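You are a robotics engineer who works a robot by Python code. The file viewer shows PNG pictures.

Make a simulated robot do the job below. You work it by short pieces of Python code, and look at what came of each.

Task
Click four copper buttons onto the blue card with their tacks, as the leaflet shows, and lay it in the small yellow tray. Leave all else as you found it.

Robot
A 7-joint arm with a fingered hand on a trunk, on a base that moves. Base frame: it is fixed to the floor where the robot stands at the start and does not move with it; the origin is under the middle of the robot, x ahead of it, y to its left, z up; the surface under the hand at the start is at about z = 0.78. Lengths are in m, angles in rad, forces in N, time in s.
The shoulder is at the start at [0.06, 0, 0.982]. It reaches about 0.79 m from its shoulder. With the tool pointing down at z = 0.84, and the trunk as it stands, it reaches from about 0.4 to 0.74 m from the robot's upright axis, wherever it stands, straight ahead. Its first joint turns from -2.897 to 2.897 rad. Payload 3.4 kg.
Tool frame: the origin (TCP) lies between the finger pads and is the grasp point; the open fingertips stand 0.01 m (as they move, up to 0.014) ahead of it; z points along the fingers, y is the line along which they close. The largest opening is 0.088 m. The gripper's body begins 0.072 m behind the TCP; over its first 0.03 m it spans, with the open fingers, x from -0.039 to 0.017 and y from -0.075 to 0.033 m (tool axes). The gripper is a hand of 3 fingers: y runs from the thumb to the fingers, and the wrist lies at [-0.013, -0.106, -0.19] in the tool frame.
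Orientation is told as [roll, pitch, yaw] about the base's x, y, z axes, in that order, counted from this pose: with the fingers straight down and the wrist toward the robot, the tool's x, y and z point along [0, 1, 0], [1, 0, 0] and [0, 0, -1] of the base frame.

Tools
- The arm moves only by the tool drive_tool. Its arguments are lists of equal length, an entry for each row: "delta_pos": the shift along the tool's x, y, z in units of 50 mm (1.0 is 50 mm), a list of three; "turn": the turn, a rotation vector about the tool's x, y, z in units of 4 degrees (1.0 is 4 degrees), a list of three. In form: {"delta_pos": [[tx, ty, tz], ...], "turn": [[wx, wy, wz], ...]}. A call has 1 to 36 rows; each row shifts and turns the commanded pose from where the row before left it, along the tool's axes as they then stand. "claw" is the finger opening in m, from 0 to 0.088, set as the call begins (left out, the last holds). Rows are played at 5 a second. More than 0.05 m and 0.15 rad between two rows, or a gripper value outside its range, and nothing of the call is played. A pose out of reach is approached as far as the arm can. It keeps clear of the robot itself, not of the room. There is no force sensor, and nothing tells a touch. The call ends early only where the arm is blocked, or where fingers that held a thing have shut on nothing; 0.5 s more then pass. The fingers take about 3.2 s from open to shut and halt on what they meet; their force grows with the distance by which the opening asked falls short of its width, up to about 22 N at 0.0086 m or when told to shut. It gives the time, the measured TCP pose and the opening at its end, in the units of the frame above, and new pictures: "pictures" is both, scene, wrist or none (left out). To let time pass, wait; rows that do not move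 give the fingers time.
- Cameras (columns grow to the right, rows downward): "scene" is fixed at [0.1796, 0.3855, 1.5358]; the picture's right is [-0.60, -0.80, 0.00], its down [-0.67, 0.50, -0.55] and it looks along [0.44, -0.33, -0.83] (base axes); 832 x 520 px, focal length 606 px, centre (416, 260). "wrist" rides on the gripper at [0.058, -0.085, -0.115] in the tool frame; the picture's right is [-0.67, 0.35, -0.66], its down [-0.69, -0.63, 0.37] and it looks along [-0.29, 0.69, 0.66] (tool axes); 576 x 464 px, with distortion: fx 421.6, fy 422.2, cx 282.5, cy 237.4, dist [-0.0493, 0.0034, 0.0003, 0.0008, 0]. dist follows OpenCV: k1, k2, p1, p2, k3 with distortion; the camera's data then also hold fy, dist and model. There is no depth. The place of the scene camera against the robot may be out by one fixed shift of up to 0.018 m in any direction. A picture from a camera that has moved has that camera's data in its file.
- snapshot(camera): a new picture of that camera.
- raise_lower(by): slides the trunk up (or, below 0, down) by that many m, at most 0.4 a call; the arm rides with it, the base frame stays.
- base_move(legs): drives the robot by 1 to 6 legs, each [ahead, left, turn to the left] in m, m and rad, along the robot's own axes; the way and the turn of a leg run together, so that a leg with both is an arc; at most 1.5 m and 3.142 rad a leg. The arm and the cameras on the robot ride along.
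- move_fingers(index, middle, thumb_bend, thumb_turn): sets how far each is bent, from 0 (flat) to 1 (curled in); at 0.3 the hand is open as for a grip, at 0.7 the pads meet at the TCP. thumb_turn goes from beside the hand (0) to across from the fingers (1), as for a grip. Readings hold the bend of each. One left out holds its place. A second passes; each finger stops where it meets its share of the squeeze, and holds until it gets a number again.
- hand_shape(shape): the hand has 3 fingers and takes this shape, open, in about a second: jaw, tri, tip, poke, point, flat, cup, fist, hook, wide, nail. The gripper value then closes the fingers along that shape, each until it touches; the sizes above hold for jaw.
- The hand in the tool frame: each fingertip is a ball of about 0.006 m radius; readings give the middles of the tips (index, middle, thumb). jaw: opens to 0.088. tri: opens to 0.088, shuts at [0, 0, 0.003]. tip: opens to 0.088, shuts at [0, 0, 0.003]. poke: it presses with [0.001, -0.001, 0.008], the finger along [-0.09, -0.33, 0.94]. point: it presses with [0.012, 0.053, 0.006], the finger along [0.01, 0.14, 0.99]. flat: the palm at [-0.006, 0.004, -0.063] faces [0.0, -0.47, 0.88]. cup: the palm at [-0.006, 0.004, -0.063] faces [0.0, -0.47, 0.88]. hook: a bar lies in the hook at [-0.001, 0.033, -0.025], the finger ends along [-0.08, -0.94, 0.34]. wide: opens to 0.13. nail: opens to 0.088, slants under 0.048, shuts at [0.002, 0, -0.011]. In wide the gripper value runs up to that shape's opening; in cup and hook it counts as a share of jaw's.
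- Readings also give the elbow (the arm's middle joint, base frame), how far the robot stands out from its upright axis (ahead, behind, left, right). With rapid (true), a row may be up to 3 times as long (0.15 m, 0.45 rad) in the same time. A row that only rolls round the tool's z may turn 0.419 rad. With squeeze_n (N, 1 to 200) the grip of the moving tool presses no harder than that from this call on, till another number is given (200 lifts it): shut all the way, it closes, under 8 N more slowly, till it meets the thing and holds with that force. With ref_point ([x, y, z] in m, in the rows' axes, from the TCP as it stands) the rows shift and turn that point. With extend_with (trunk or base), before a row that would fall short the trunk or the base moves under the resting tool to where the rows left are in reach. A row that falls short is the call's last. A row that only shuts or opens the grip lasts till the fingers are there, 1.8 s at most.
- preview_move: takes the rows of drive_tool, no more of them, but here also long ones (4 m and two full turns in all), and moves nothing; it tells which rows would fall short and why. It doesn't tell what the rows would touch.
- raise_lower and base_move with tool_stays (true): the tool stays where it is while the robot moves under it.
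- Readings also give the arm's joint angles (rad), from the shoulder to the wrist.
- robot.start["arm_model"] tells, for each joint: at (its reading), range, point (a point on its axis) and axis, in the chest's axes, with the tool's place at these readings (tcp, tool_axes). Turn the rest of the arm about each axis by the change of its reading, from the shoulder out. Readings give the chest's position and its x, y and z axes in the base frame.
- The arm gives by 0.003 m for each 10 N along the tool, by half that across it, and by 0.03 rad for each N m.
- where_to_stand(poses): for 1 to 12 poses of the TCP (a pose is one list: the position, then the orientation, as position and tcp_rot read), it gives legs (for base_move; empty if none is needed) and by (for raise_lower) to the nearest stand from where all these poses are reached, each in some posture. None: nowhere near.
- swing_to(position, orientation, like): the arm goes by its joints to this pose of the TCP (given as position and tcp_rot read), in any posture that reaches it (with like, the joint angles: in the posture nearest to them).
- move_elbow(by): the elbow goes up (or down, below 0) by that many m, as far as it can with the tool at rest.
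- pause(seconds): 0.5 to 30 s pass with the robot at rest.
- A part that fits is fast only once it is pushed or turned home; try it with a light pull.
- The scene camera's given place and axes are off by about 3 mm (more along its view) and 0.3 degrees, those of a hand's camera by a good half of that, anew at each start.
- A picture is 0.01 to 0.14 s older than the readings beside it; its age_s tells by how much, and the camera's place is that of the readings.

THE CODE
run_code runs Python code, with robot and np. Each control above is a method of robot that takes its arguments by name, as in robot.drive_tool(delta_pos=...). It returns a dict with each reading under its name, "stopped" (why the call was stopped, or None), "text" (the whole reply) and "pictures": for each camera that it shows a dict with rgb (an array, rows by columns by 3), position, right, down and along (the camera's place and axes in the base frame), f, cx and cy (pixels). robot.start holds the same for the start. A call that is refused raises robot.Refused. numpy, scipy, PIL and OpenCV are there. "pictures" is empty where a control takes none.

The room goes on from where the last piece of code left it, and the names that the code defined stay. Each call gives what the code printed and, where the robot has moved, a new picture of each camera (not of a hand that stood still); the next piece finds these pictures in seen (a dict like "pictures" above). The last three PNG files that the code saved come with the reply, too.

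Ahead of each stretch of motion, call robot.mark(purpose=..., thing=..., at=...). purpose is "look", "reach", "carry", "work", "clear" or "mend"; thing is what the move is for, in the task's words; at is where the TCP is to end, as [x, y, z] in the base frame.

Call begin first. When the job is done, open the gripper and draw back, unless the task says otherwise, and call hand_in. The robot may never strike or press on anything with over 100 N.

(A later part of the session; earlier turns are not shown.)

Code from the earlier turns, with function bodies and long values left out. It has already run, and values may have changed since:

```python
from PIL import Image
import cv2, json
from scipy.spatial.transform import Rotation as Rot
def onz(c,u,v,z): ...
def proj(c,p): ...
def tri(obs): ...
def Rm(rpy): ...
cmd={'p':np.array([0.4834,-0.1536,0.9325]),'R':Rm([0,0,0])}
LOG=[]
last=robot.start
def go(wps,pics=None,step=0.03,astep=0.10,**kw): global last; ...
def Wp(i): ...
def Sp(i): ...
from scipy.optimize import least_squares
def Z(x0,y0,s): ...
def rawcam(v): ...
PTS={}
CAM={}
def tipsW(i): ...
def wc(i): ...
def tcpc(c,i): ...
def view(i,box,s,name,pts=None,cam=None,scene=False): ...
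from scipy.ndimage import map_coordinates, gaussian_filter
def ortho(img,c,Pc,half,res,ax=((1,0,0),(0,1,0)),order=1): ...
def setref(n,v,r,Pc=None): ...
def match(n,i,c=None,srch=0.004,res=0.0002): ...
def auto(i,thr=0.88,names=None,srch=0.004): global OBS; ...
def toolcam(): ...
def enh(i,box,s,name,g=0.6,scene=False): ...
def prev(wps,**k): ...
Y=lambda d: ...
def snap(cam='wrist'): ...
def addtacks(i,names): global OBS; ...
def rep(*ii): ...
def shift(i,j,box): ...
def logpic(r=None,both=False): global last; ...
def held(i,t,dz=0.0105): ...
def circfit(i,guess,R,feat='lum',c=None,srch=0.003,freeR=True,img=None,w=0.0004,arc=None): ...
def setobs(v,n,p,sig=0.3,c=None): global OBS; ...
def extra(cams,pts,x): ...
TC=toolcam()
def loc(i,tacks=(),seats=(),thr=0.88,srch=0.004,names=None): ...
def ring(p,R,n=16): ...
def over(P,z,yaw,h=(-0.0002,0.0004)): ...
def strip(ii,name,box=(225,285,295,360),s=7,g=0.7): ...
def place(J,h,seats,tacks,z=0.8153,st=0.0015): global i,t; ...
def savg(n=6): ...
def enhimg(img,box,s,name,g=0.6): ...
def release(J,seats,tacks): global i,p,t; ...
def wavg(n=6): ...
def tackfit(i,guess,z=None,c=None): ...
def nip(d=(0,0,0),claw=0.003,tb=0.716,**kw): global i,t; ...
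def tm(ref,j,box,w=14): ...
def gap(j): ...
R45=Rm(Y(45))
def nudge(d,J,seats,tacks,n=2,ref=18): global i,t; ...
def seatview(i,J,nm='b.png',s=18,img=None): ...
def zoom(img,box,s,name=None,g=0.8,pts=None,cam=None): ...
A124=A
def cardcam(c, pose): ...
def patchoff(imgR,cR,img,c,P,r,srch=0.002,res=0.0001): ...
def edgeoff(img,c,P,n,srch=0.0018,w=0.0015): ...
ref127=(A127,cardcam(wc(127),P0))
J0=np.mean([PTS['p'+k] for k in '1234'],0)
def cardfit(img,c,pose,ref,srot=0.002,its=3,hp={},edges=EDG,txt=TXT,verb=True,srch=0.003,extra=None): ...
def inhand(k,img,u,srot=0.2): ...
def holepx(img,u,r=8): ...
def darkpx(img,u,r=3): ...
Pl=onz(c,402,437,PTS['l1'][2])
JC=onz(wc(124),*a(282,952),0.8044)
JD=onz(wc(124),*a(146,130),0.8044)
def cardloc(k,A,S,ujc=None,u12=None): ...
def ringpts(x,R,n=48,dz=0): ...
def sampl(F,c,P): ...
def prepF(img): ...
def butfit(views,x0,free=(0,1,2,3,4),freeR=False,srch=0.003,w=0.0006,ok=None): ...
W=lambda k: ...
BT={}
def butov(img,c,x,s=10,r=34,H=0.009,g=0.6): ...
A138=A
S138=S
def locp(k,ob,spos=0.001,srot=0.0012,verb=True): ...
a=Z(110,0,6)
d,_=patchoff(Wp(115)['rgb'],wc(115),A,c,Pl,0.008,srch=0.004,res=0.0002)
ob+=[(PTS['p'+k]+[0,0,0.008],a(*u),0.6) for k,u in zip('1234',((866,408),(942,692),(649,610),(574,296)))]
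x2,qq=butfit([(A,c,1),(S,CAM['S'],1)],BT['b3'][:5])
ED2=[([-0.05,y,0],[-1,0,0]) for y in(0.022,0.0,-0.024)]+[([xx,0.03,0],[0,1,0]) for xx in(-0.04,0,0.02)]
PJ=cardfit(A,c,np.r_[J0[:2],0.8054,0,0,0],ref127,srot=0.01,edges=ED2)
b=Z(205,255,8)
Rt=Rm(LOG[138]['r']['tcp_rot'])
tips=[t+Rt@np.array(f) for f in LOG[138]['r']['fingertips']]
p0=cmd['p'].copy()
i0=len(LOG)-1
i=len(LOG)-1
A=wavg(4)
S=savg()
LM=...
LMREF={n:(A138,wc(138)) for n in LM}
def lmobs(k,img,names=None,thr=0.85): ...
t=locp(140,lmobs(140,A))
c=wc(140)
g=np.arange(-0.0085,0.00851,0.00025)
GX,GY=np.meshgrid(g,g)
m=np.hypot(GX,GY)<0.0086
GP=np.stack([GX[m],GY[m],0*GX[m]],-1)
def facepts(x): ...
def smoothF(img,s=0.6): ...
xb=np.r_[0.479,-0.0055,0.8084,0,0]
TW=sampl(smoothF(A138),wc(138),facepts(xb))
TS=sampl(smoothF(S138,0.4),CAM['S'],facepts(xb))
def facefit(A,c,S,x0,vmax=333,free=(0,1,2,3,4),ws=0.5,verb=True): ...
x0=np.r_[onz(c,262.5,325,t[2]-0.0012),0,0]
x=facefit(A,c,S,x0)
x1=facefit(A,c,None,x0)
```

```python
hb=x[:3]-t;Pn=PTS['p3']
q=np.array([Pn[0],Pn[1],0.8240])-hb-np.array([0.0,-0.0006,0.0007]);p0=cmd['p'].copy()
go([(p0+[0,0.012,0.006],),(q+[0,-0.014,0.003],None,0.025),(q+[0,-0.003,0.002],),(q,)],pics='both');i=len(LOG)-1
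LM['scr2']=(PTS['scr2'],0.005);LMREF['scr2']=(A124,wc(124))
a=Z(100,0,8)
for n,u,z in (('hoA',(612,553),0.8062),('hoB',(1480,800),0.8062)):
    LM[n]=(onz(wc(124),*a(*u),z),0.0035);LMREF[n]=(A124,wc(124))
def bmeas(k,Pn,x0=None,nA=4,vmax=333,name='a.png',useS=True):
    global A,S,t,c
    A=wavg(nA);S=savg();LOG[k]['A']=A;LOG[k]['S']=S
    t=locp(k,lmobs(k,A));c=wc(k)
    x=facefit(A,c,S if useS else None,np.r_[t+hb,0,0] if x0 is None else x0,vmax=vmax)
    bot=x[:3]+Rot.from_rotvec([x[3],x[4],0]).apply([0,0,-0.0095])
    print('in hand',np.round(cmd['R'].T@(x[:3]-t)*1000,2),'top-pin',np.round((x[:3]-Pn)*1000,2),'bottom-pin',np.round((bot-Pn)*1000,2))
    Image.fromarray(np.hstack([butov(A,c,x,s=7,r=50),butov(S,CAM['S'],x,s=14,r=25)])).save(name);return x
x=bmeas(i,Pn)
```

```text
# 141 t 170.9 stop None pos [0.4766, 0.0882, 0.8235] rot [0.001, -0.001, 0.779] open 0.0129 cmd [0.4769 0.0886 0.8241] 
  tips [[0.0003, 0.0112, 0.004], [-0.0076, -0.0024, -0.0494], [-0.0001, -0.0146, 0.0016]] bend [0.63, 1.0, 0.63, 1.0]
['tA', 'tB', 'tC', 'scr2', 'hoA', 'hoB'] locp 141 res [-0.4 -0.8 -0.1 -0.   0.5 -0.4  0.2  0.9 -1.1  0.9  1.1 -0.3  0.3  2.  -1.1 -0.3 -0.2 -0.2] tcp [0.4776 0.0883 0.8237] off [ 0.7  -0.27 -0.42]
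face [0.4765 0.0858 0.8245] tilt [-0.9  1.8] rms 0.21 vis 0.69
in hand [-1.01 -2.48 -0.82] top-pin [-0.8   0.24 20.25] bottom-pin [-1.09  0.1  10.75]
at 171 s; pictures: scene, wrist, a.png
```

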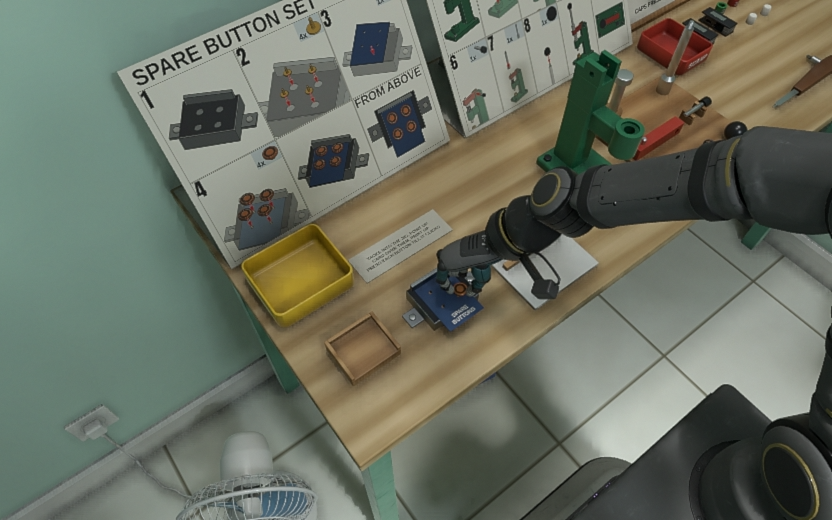

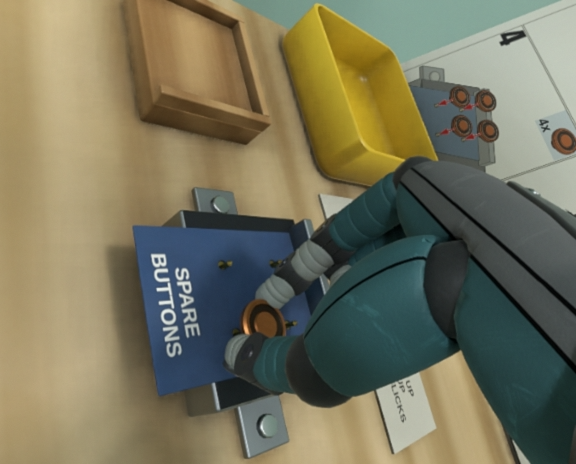

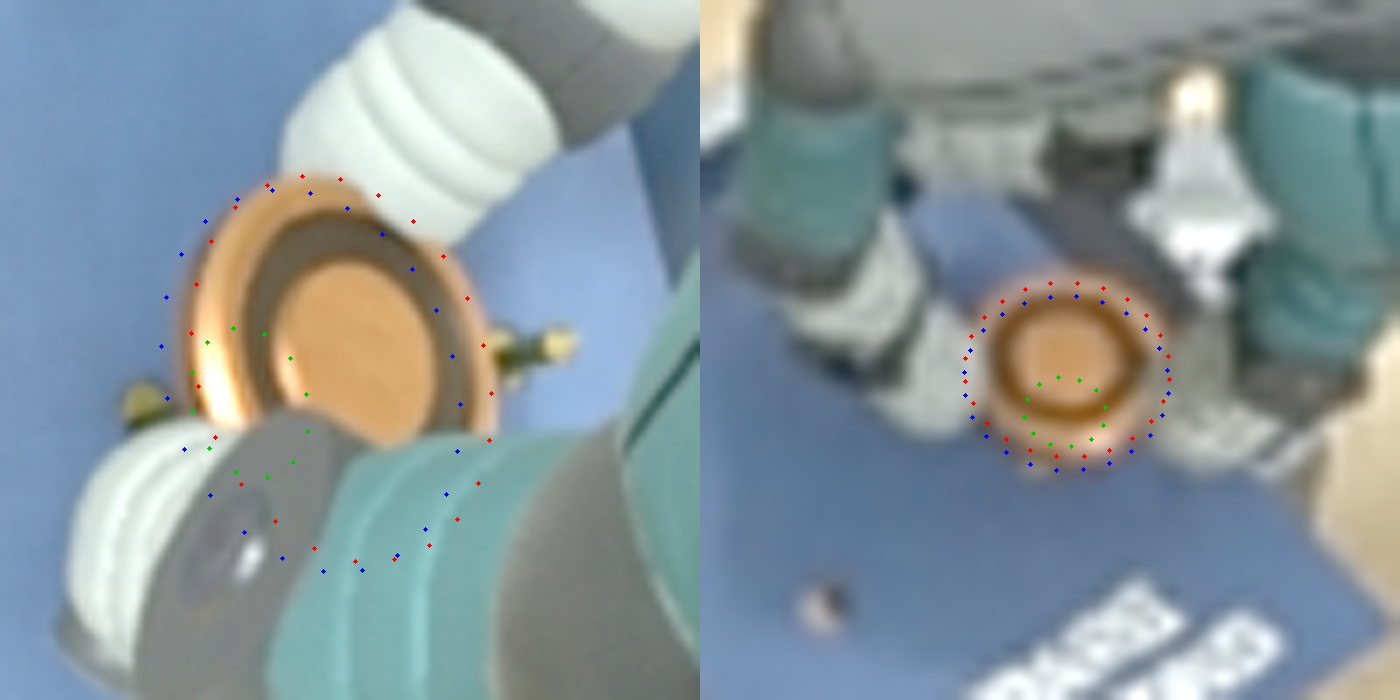

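```python
pts=[PTS['p'+k]+[0,0,dz] for k in '1234' for dz in (0.0012,0.008)]+[JC,JD,PTS['scr'],PTS['scr2']]
zoom(A,(170,185,320,450),5,'a.png',pts=pts,cam=c);zoom(A,(205,245,310,345),12,'b.png',pts=pts,cam=c);
x1=facefit(A,c,None,np.r_[t+hb,0,0]);print(R45.T@(x1[:3]-t)*1000,(x1[:3]-Pn)*1000)
```

```text
face [0.4796 0.0865 0.821 ] tilt [-0.9  0.1] rms 0.11 vis 0.71
[-2.6823  0.1792  2.7252] [ 2.2625  0.9423 16.7045]
at 171 s; pictures: a.png, b.png
```

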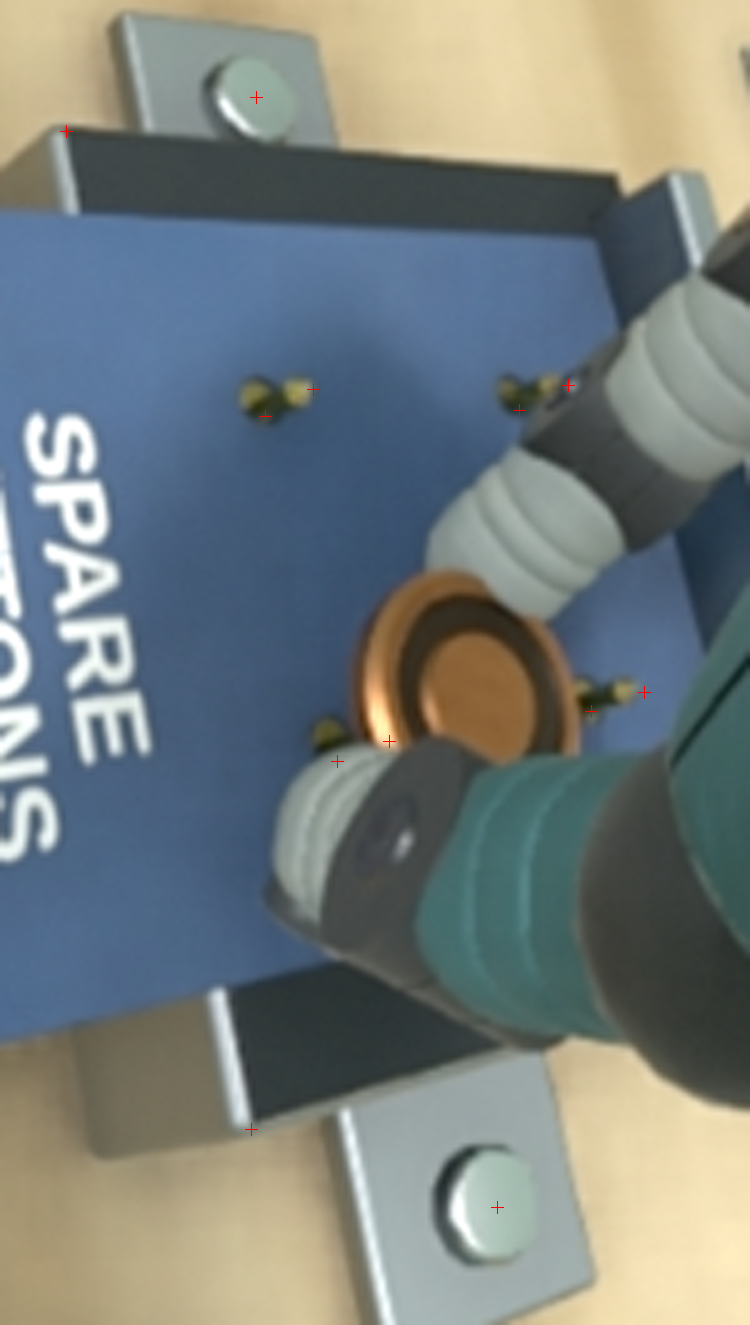

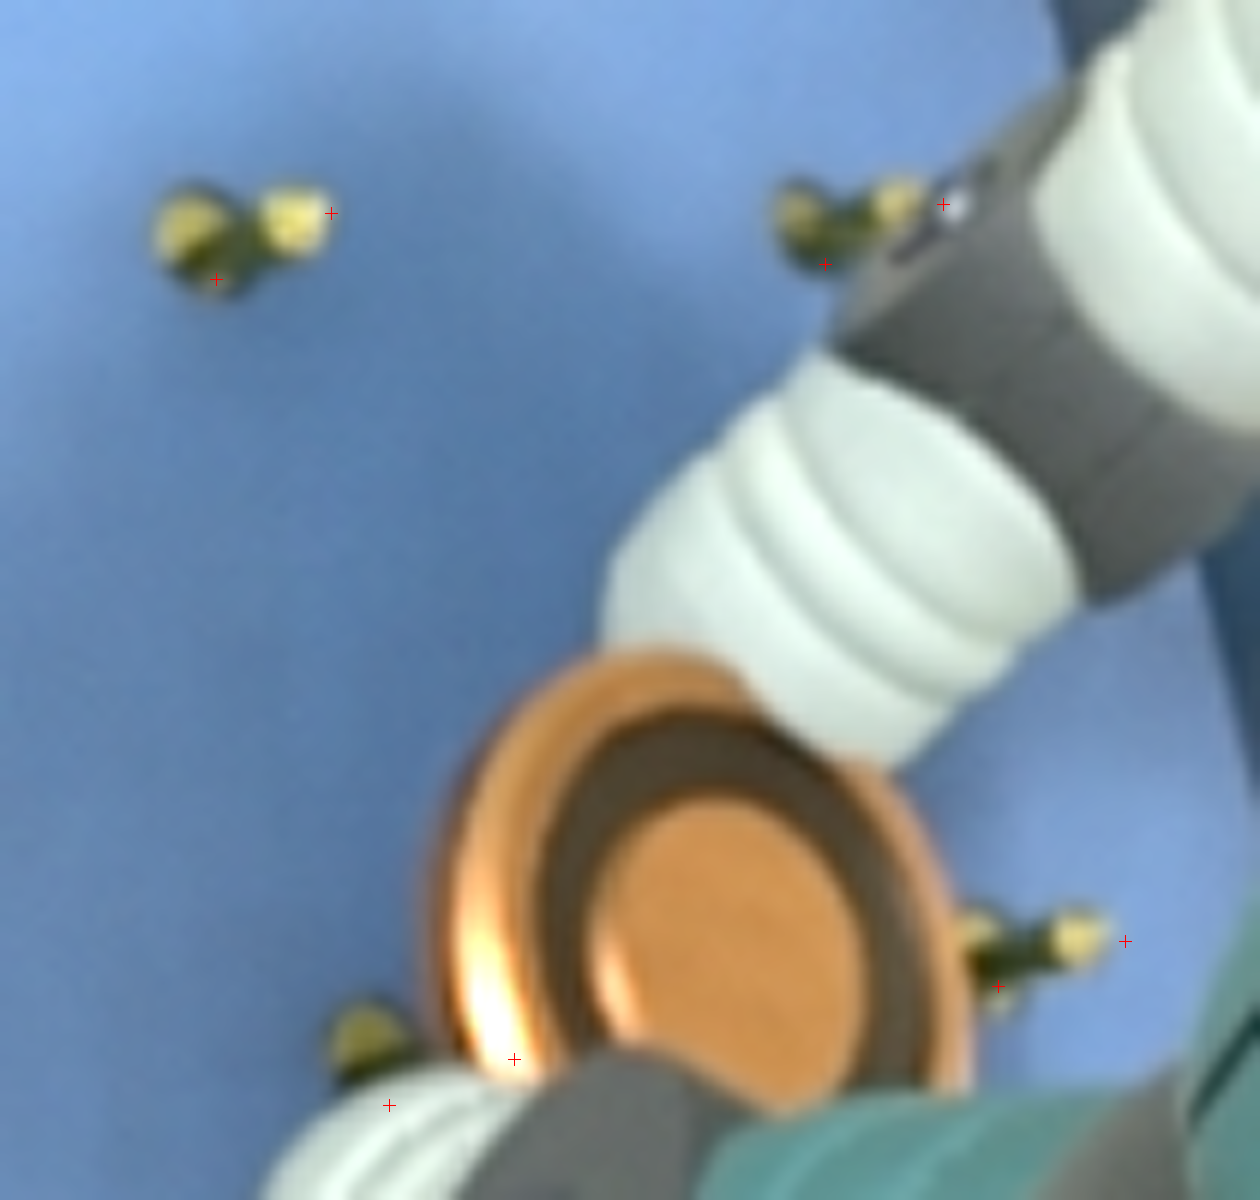

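```python
def scenefit(S,x0):
    FS=smoothF(S,0.4);x=np.array(x0[:5],float)
    def f(v):
        y=x.copy();y[:2]=v;a=sampl(FS,CAM['S'],facepts(y));return (a-a.mean())/a.std()-(TS-TS.mean())/TS.std()
    s=least_squares(f,x[:2],x_scale=1e-3,loss='soft_l1',f_scale=0.3);x[:2]=s.x;return x,np.sqrt(np.mean(s.fun**2))
# re-anchor the landmarks in this view (jig corners, screws, pins and the button seen by the scene camera)
a=Z(170,185,5);b=Z(205,245,12)
ob=[(JC,a(251,1126),0.3),(JD,a(62,127),0.3),(PTS['scr'],a(497,1205),0.4),(PTS['scr2'],a(256,97),0.3)]+lmobs(141,A,['hoA','hoB','scr2'])
t=locp(141,ob);c=wc(141)
xs_,e=scenefit(S,np.r_[Pn[:2],t[2]-0.001,0,0]);xw=facefit(A,c,None,np.r_[xs_[:3],0,0],free=(0,1,3,4));print(xs_[:3]+[0,0.00026,0],e)
A141=A
for n in ('tA','tB','tC','scr'): LMREF[n]=(A141,c)
LM['JD']=(JD,0.003);LM['JC']=(JC,0.003);LMREF['JD']=LMREF['JC']=(A141,c)
def bmeas(k,Pn,dz=0.001,z=None,nA=4,vmax=333,name='a.png',names=None):
    global A,S,t,c
    A=wavg(nA);S=savg();LOG[k]['A']=A;LOG[k]['S']=S
    t=locp(k,lmobs(k,A,names));c=wc(k)
    xs_,e=scenefit(S,np.r_[Pn[:2],t[2]-dz if z is None else z,0,0]);xs_[1]+=0.00026
    x=facefit(A,c,None,xs_,free=(0,1,3,4),vmax=vmax)
    P,_=tri([(c,*proj(c,x[:3])),(CAM['S'],*proj(CAM['S'],xs_[:3]))])
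    print('px',proj(c,x[:3]).round(1),'in hand',np.round(cmd['R'].T@(x[:3]-t)*1000,2),'| wrist-pin',np.round((x[:3]-Pn)*1000,2),'scene-pin',np.round((xs_[:2]-Pn[:2])*1000,2),round(e,2),'tri',np.round((P-Pn)*1000,2))
    Image.fromarray(np.hstack([butov(A,c,x,s=7,r=50),butov(S,CAM['S'],x,s=14,r=25)])).save(name);return x
p0=cmd['p'].copy()
go([(p0+[0.0002,0,-0.002],),(p0+[0.0002,0,-0.0045],)],pics='wrist');i=len(LOG)-1
x=bmeas(i,Pn)
```

```text
['hoA', 'hoB', 'scr2'] locp 141 res [-0.5 -0.3  2.5  1.1 -0.2 -0.  -0.4 -0.9 -1.1  0.4  0.7 -0.6  0.   0.1  0.3  1.6 -1.   0.5 -0.2  0.3] tcp [0.4775 0.0879 0.8237] off [ 0.68 -0.67 -0.38]
face [0.478  0.086  0.8227] tilt [-0.7  1. ] rms 0.11 vis 0.7
[0.4776 0.0851 0.8227] 0.4374721763731396
# 142 t 171.5 stop None pos [0.477, 0.088, 0.819] rot [0.001, -0.003, 0.779] open 0.0129 cmd [0.4771 0.0886 0.8196] 
  tips [[0.0003, 0.0112, 0.004], [-0.0076, -0.0024, -0.0494], [-0.0001, -0.0146, 0.0016]] bend [0.63, 1.0, 0.63, 1.0]
['tA', 'tB', 'tC', 'scr', 'scr2', 'hoA', 'hoB', 'JD', 'JC'] locp 142 res [-0.1 -0.7 -1.4 -0.8 -0.6 -0.3 -0.2  0.1  0.4  0.3 -0.3  0.8  1.4 -0.3  0.6  0.6  0.9  0.5 -0.1  0.8  0.2  0.2 -0.5 -1.5] tcp [0.478  0.0883 0.8199] off [ 0.97 -0.22  0.34]
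face [0.4785 0.0861 0.8189] tilt [-0.8  1. ] rms 0.11 vis 0.7
px [265.7 324.5] in hand [-1.91 -1.23  1.  ] | wrist-pin [ 1.19  0.54 14.69] scene-pin [ 0.93 -0.08] 0.43 tri [ 0.43  0.38 15.67]
at 172 s; pictures: scene, wrist, a.png
```

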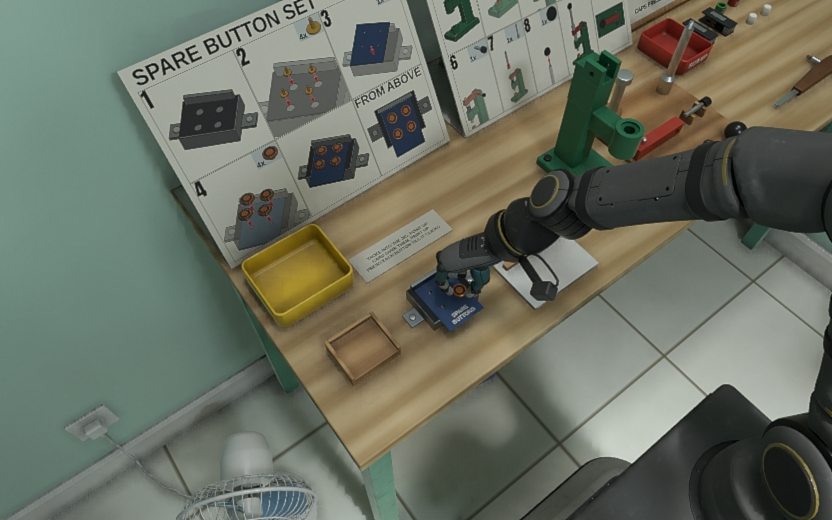

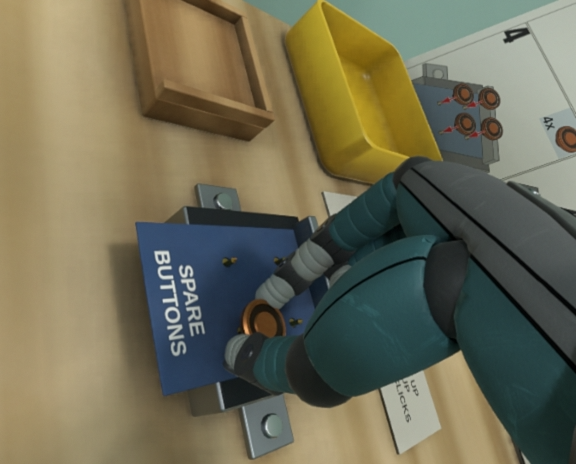

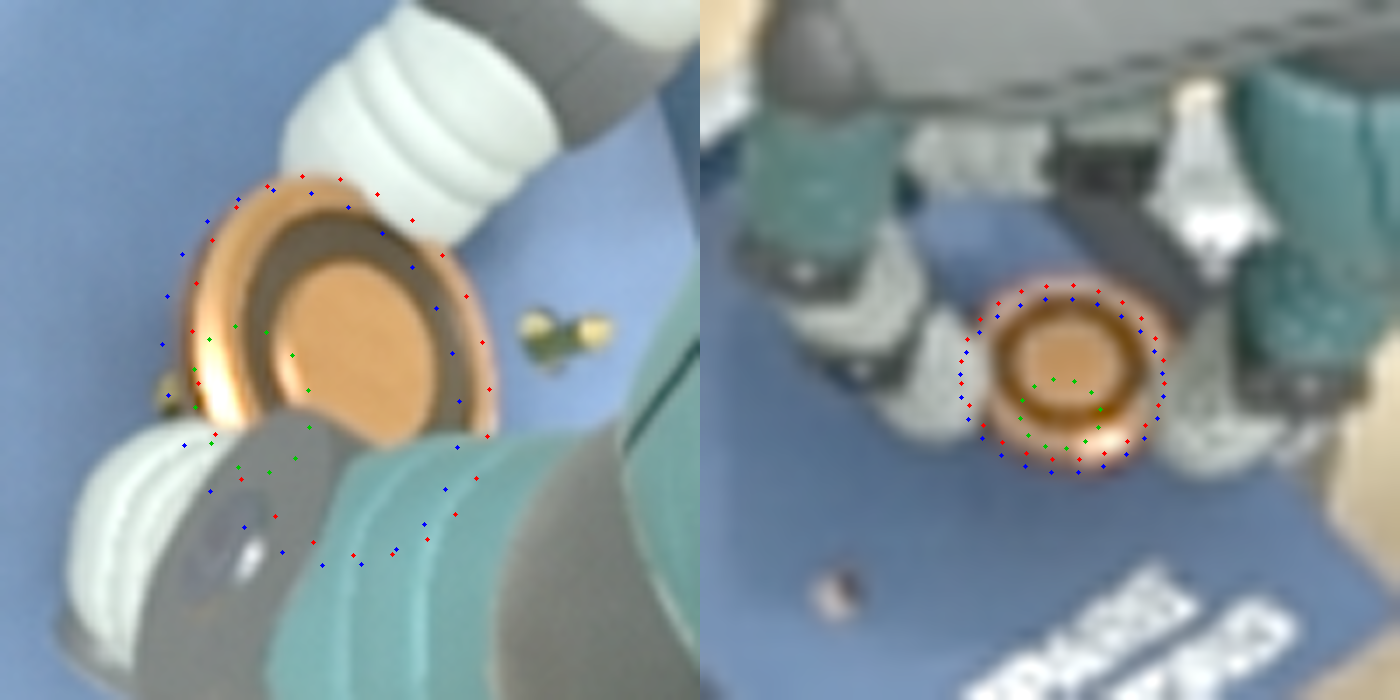

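```python
p0=cmd['p'].copy()
go([(p0+[-0.0005,-0.0002,-0.001],),(p0+[-0.0005,-0.0002,-0.003],),(p0+[-0.0005,-0.0002,-0.005],)],pics='wrist');i=len(LOG)-1
x=bmeas(i,Pn)
```

```text
# 143 t 172.7 stop None pos [0.4753, 0.0879, 0.8125] rot [0.001, 0.0, 0.779] open 0.0105 cmd [0.4766 0.0884 0.8146] 
  tips [[0.0018, 0.0026, 0.0003], [-0.0076, -0.0024, -0.0494], [0.0006, -0.0061, 0.0001]] bend [0.72, 1.0, 0.65, 1.0]
['tA', 'tB', 'tC', 'scr', 'scr2', 'hoB', 'JD', 'JC'] locp 143 res [-1.3 -1.2 -2.7 -1.5 -1.8 -0.9  0.5 -0.1  0.6  1.8  0.7  0.1  1.6  2.6  3.1  0.9 -0.4  0.8  0.8 -0.3 -0.6 -2.3] tcp [0.4762 0.0888 0.8149] off [-0.33  0.42  0.26]
code151:25: RuntimeWarning: Mean of empty slice.
  y=x.copy();y[free]=v;P=facepts(y);a=sampl(FW,c,P[mk]);b=TW[mk];r=[(a-a.mean())/a.std()-(b-b.mean())/b.std()]
numpy/_core/_methods.py:144: RuntimeWarning: invalid value encountered in scalar divide
  ret = ret.dtype.type(ret / rcount)
numpy/_core/_methods.py:222: RuntimeWarning: Degrees of freedom <= 0 for slice
  ret = _var(a, axis=axis, dtype=dtype, out=out, ddof=ddof,
numpy/_core/_methods.py:180: RuntimeWarning: invalid value encountered in divide
  arrmean = um.true_divide(arrmean, div, out=arrmean,
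numpy/_core/_methods.py:214: RuntimeWarning: invalid value encountered in scalar divide
  ret = ret.dtype.type(ret / rcount)
numpy/_core/fromnumeric.py:3860: RuntimeWarning: Mean of empty slice.
  return _methods._mean(a, axis=axis, dtype=dtype,
face [0.4769 0.0919 0.8139] tilt [0. 0.] rms nan vis 0.0
px [261.6 310.2] in hand [1.72 2.68 1.  ] | wrist-pin [-0.41  6.31  9.61] scene-pin [-0.41  6.31] 1.01 tri [-0.42  6.3   9.62]
at 173 s; pictures: scene, wrist, a.png
```

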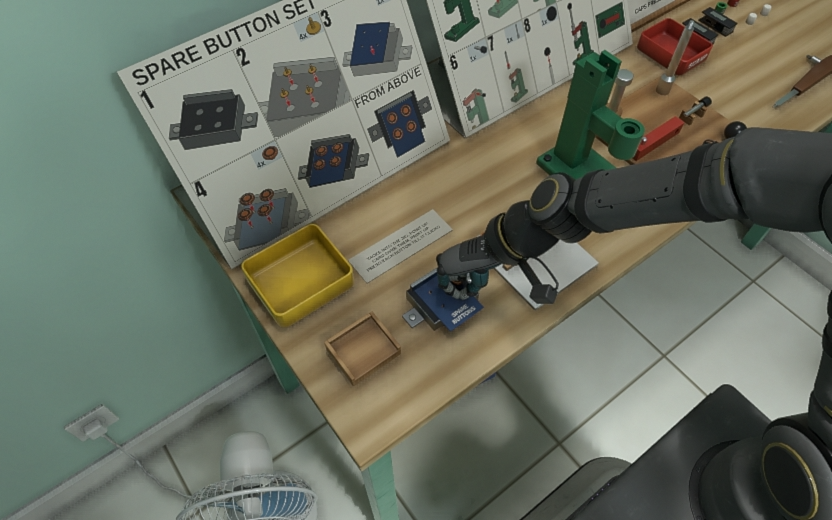

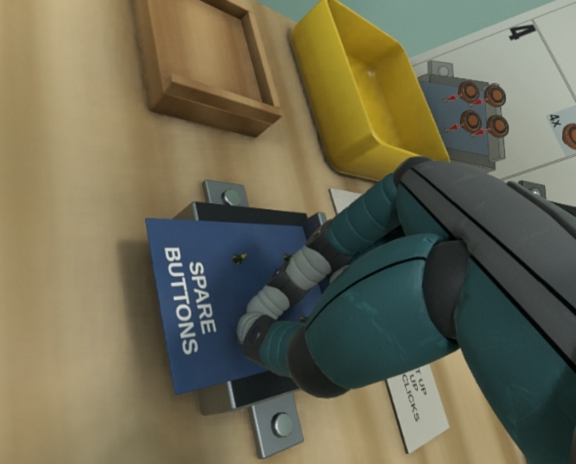

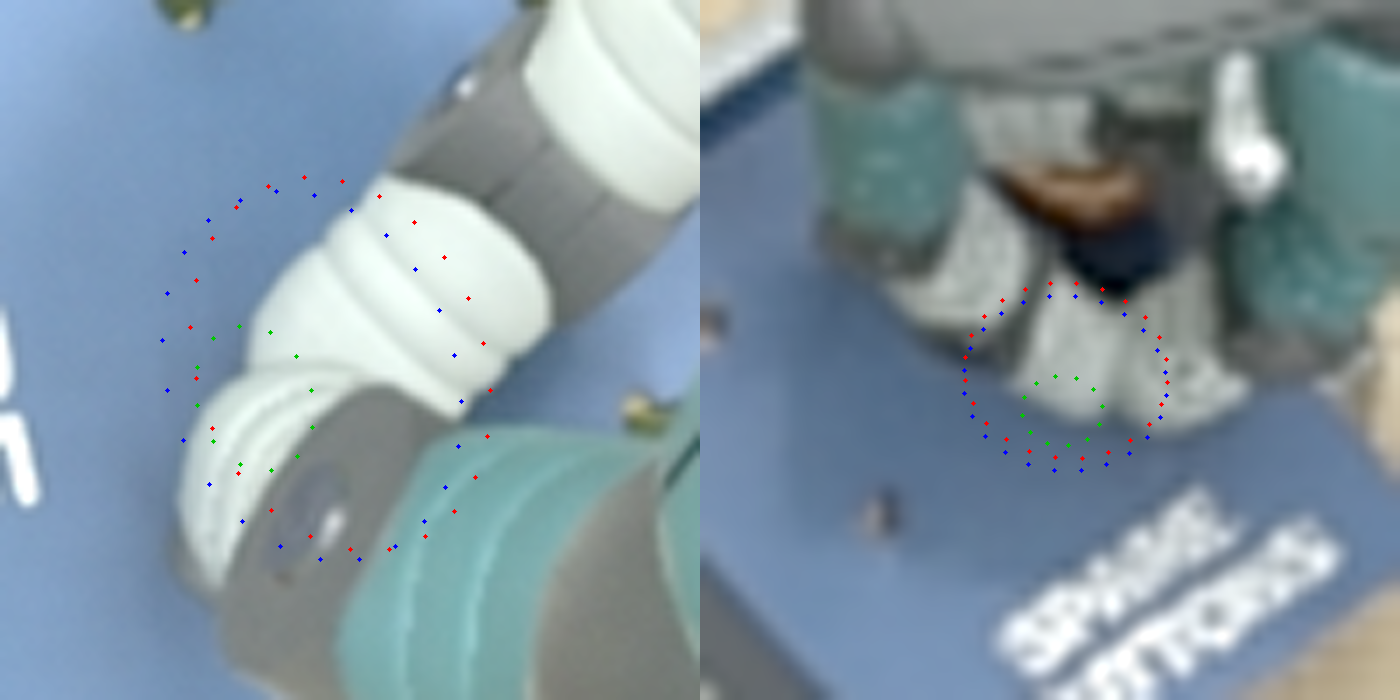

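```python
i=logpic(both=True);print(last['text']);S=savg();A=wavg()
zoom(S,(415,240,505,335),11,'b.png');zoom(A,(130,170,450,464),4,'a.png');
Image.fromarray(S.clip(0,255).astype(np.uint8)).resize((1664,1040),Image.BICUBIC).save('c.png')
```

```text
# 144 t 172.7 stop None pos [0.4753, 0.0879, 0.8125] rot [0.001, 0.0, 0.779] open 0.0105 cmd [0.4766 0.0884 0.8146] 
  tips [[0.0018, 0.0026, 0.0003], [-0.0076, -0.0024, -0.0494], [0.0006, -0.0061, 0.0001]] bend [0.72, 1.0, 0.65, 1.0]
time_s: 172.7
position: [0.4753, 0.0879, 0.8125]
tcp_rot: [0.001, 0.0, 0.779]
opening: 0.0105
shape: tip
bend: [0.72, 1.0, 0.65, 1.0]
fingertips: [[0.0018, 0.0026, 0.0003], [-0.0076, -0.0024, -0.0494], [0.0006, -0.0061, 0.0001]]
joint angles: [0.463, 0.387, 0.515, 2.08, 0.827, 0.361, -1.532]
elbow: [0.1798, -0.0423, 1.2099]
joints allow a turn about the tool's z of: [0.524, -2.967]
trunk travel left (down, up): [-0.455, 0.135]
robot x, y, heading: [-0.0032, -0.0063, 0.002]
stands out: [0.514, 0.245, 0.264, 0.236]
chest position: [-0.0006, 0.0015, 0.9808]
chest axes: [[1.0, 0.0, 0.0003], [0.0, 1.0, -0.0005], [-0.0003, 0.0005, 1.0]]
at 173 s; pictures: b.png, a.png, c.png
```

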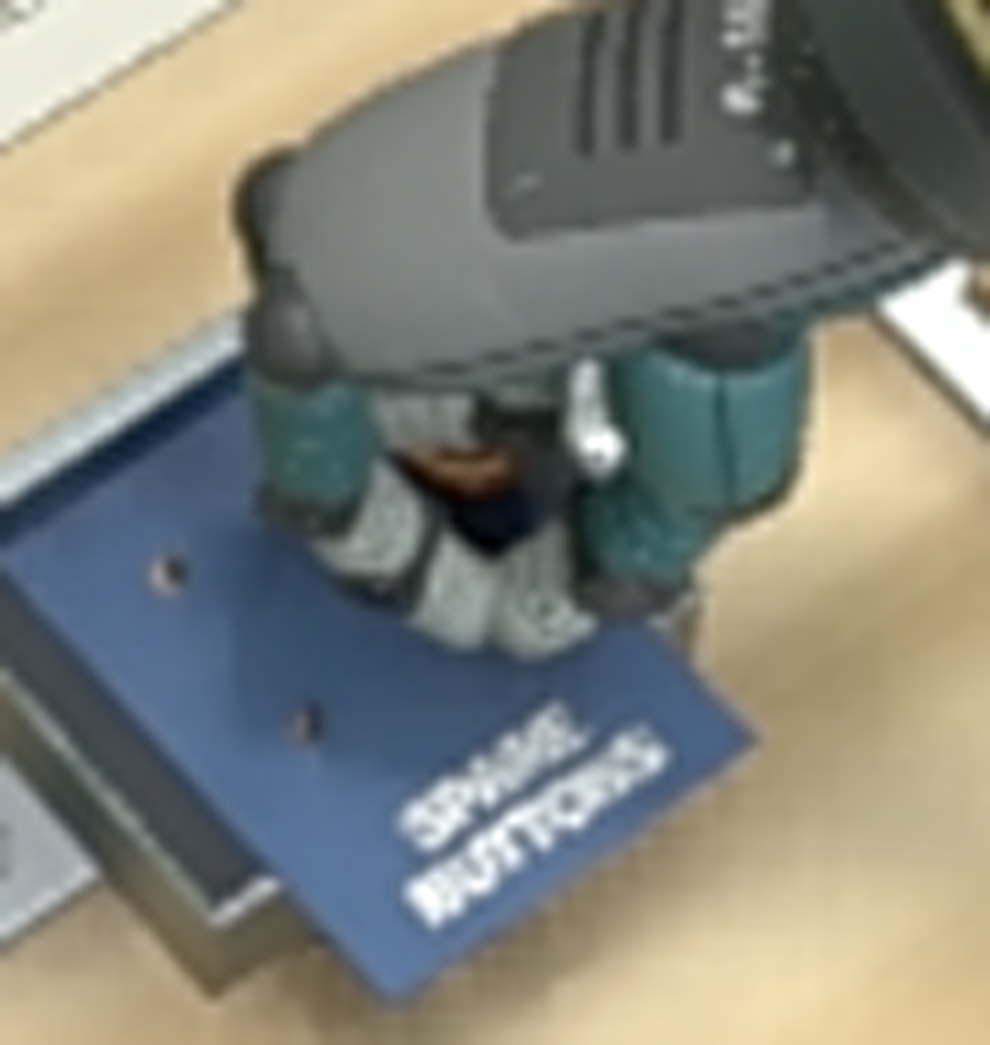

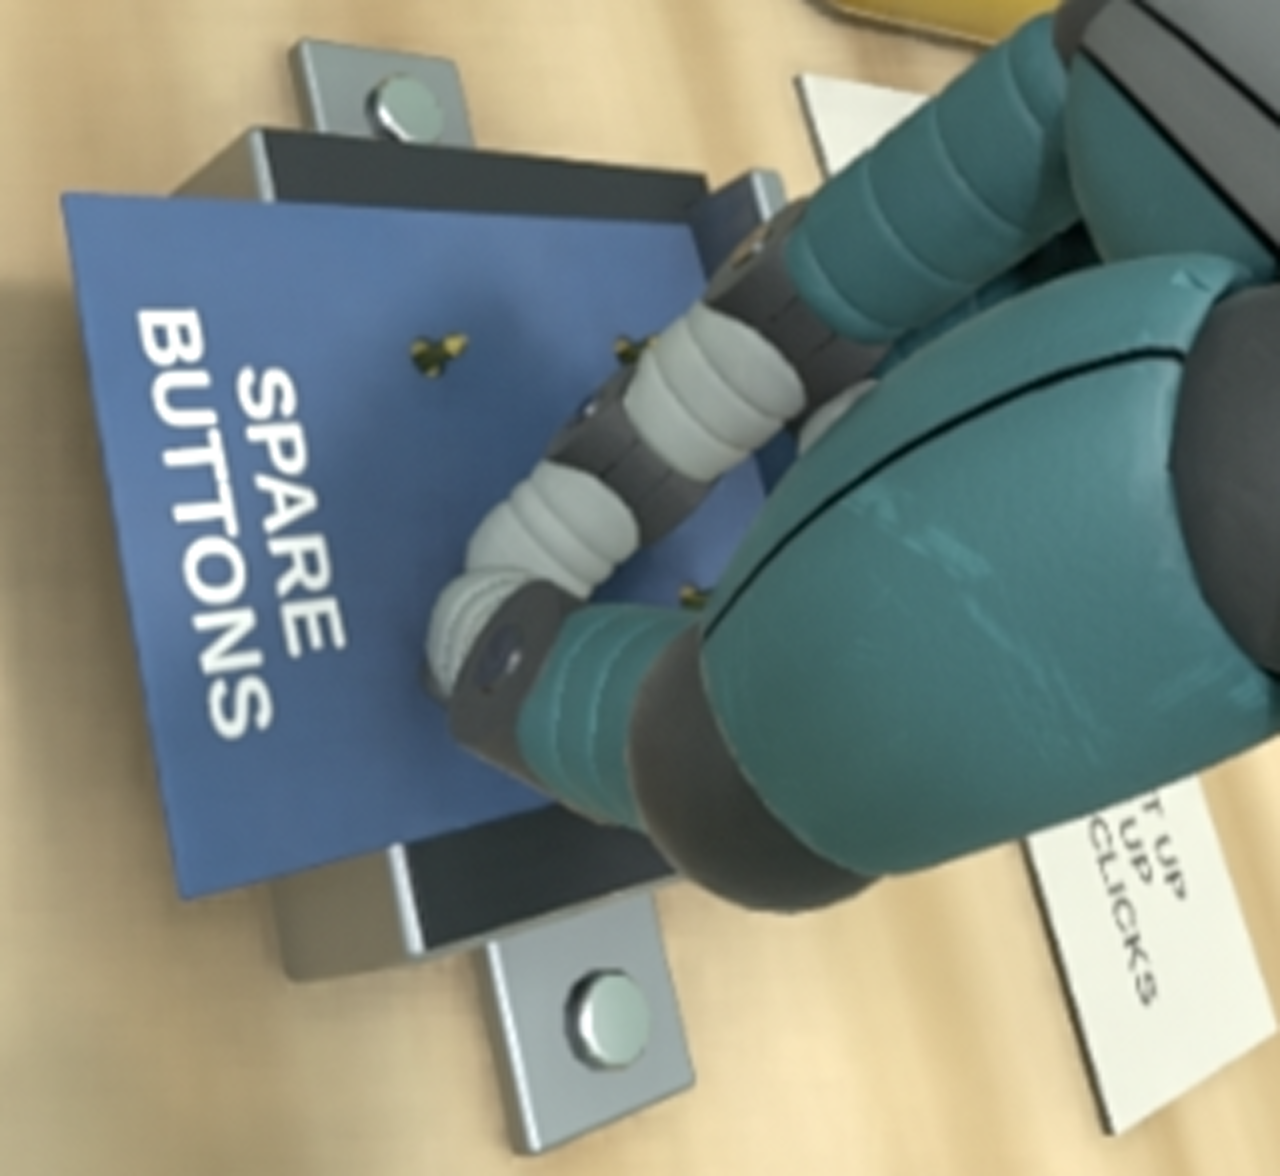

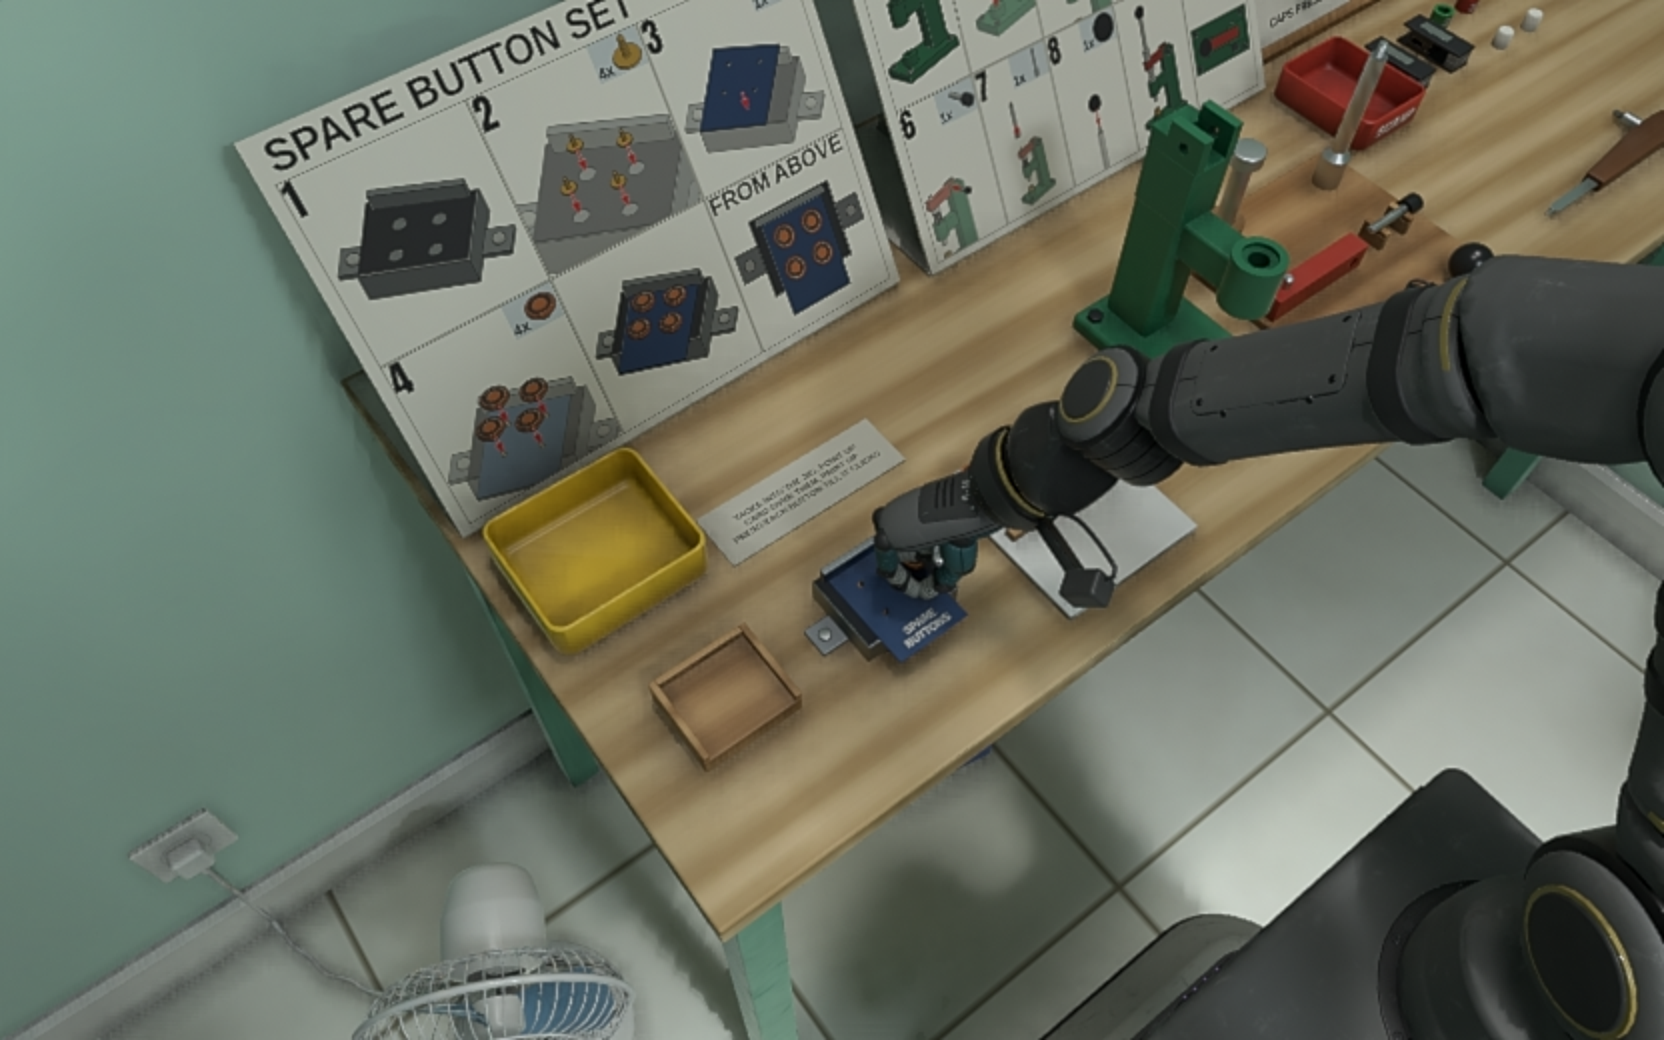

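```python
print(onz(CAM['S'],457,277.5,0.812))
robot.mark(purpose='mend',thing='first copper button',at=[0.505,0.068,0.832])
p0=cmd['p'].copy()
go([(p0,),(p0,),(p0+[0,0,0.004],),(p0+[0.002,-0.001,0.015],),([0.500,0.071,0.833],),([0.505,0.068,0.833],)],claw=0.030,squeeze_n=4,pics='both');i=len(LOG)-1
S=savg();A=wavg();t=locp(i,lmobs(i,A));c=wc(i)
zoom(S,(415,240,505,335),11,'b.png');zoom(A,(110,190,330,410),5,'a.png');
```

```text
[0.4981 0.0722 0.812 ]
# 145 t 175.3 stop None pos [0.5039, 0.0655, 0.8321] rot [0.002, -0.001, 0.78] open 0.0298 cmd [0.505 0.068 0.833] 
  tips [[0.0003, 0.0218, 0.0025], [-0.0066, -0.0033, -0.0399], [0.001, -0.022, 0.0034]] bend [0.56, 0.93, 0.57, 1.0]
['tA', 'tB', 'tC', 'scr', 'lab', 'hoA', 'hoB', 'JD', 'JC'] locp 145 res [ 3.1 -2.3  0.5 -3.2  1.2 -2.1  0.5  1.2  1.5  1.9 -2.7  1.2 -0.8 -0.4 -1.5  1.6 -2.5  1.1 -0.1  0.7 -0.3 -3.2  0.  -1. ] tcp [0.5045 0.0681 0.8337] off [-0.47  0.14  0.73]
at 175 s; pictures: scene, wrist, b.png, a.png
```

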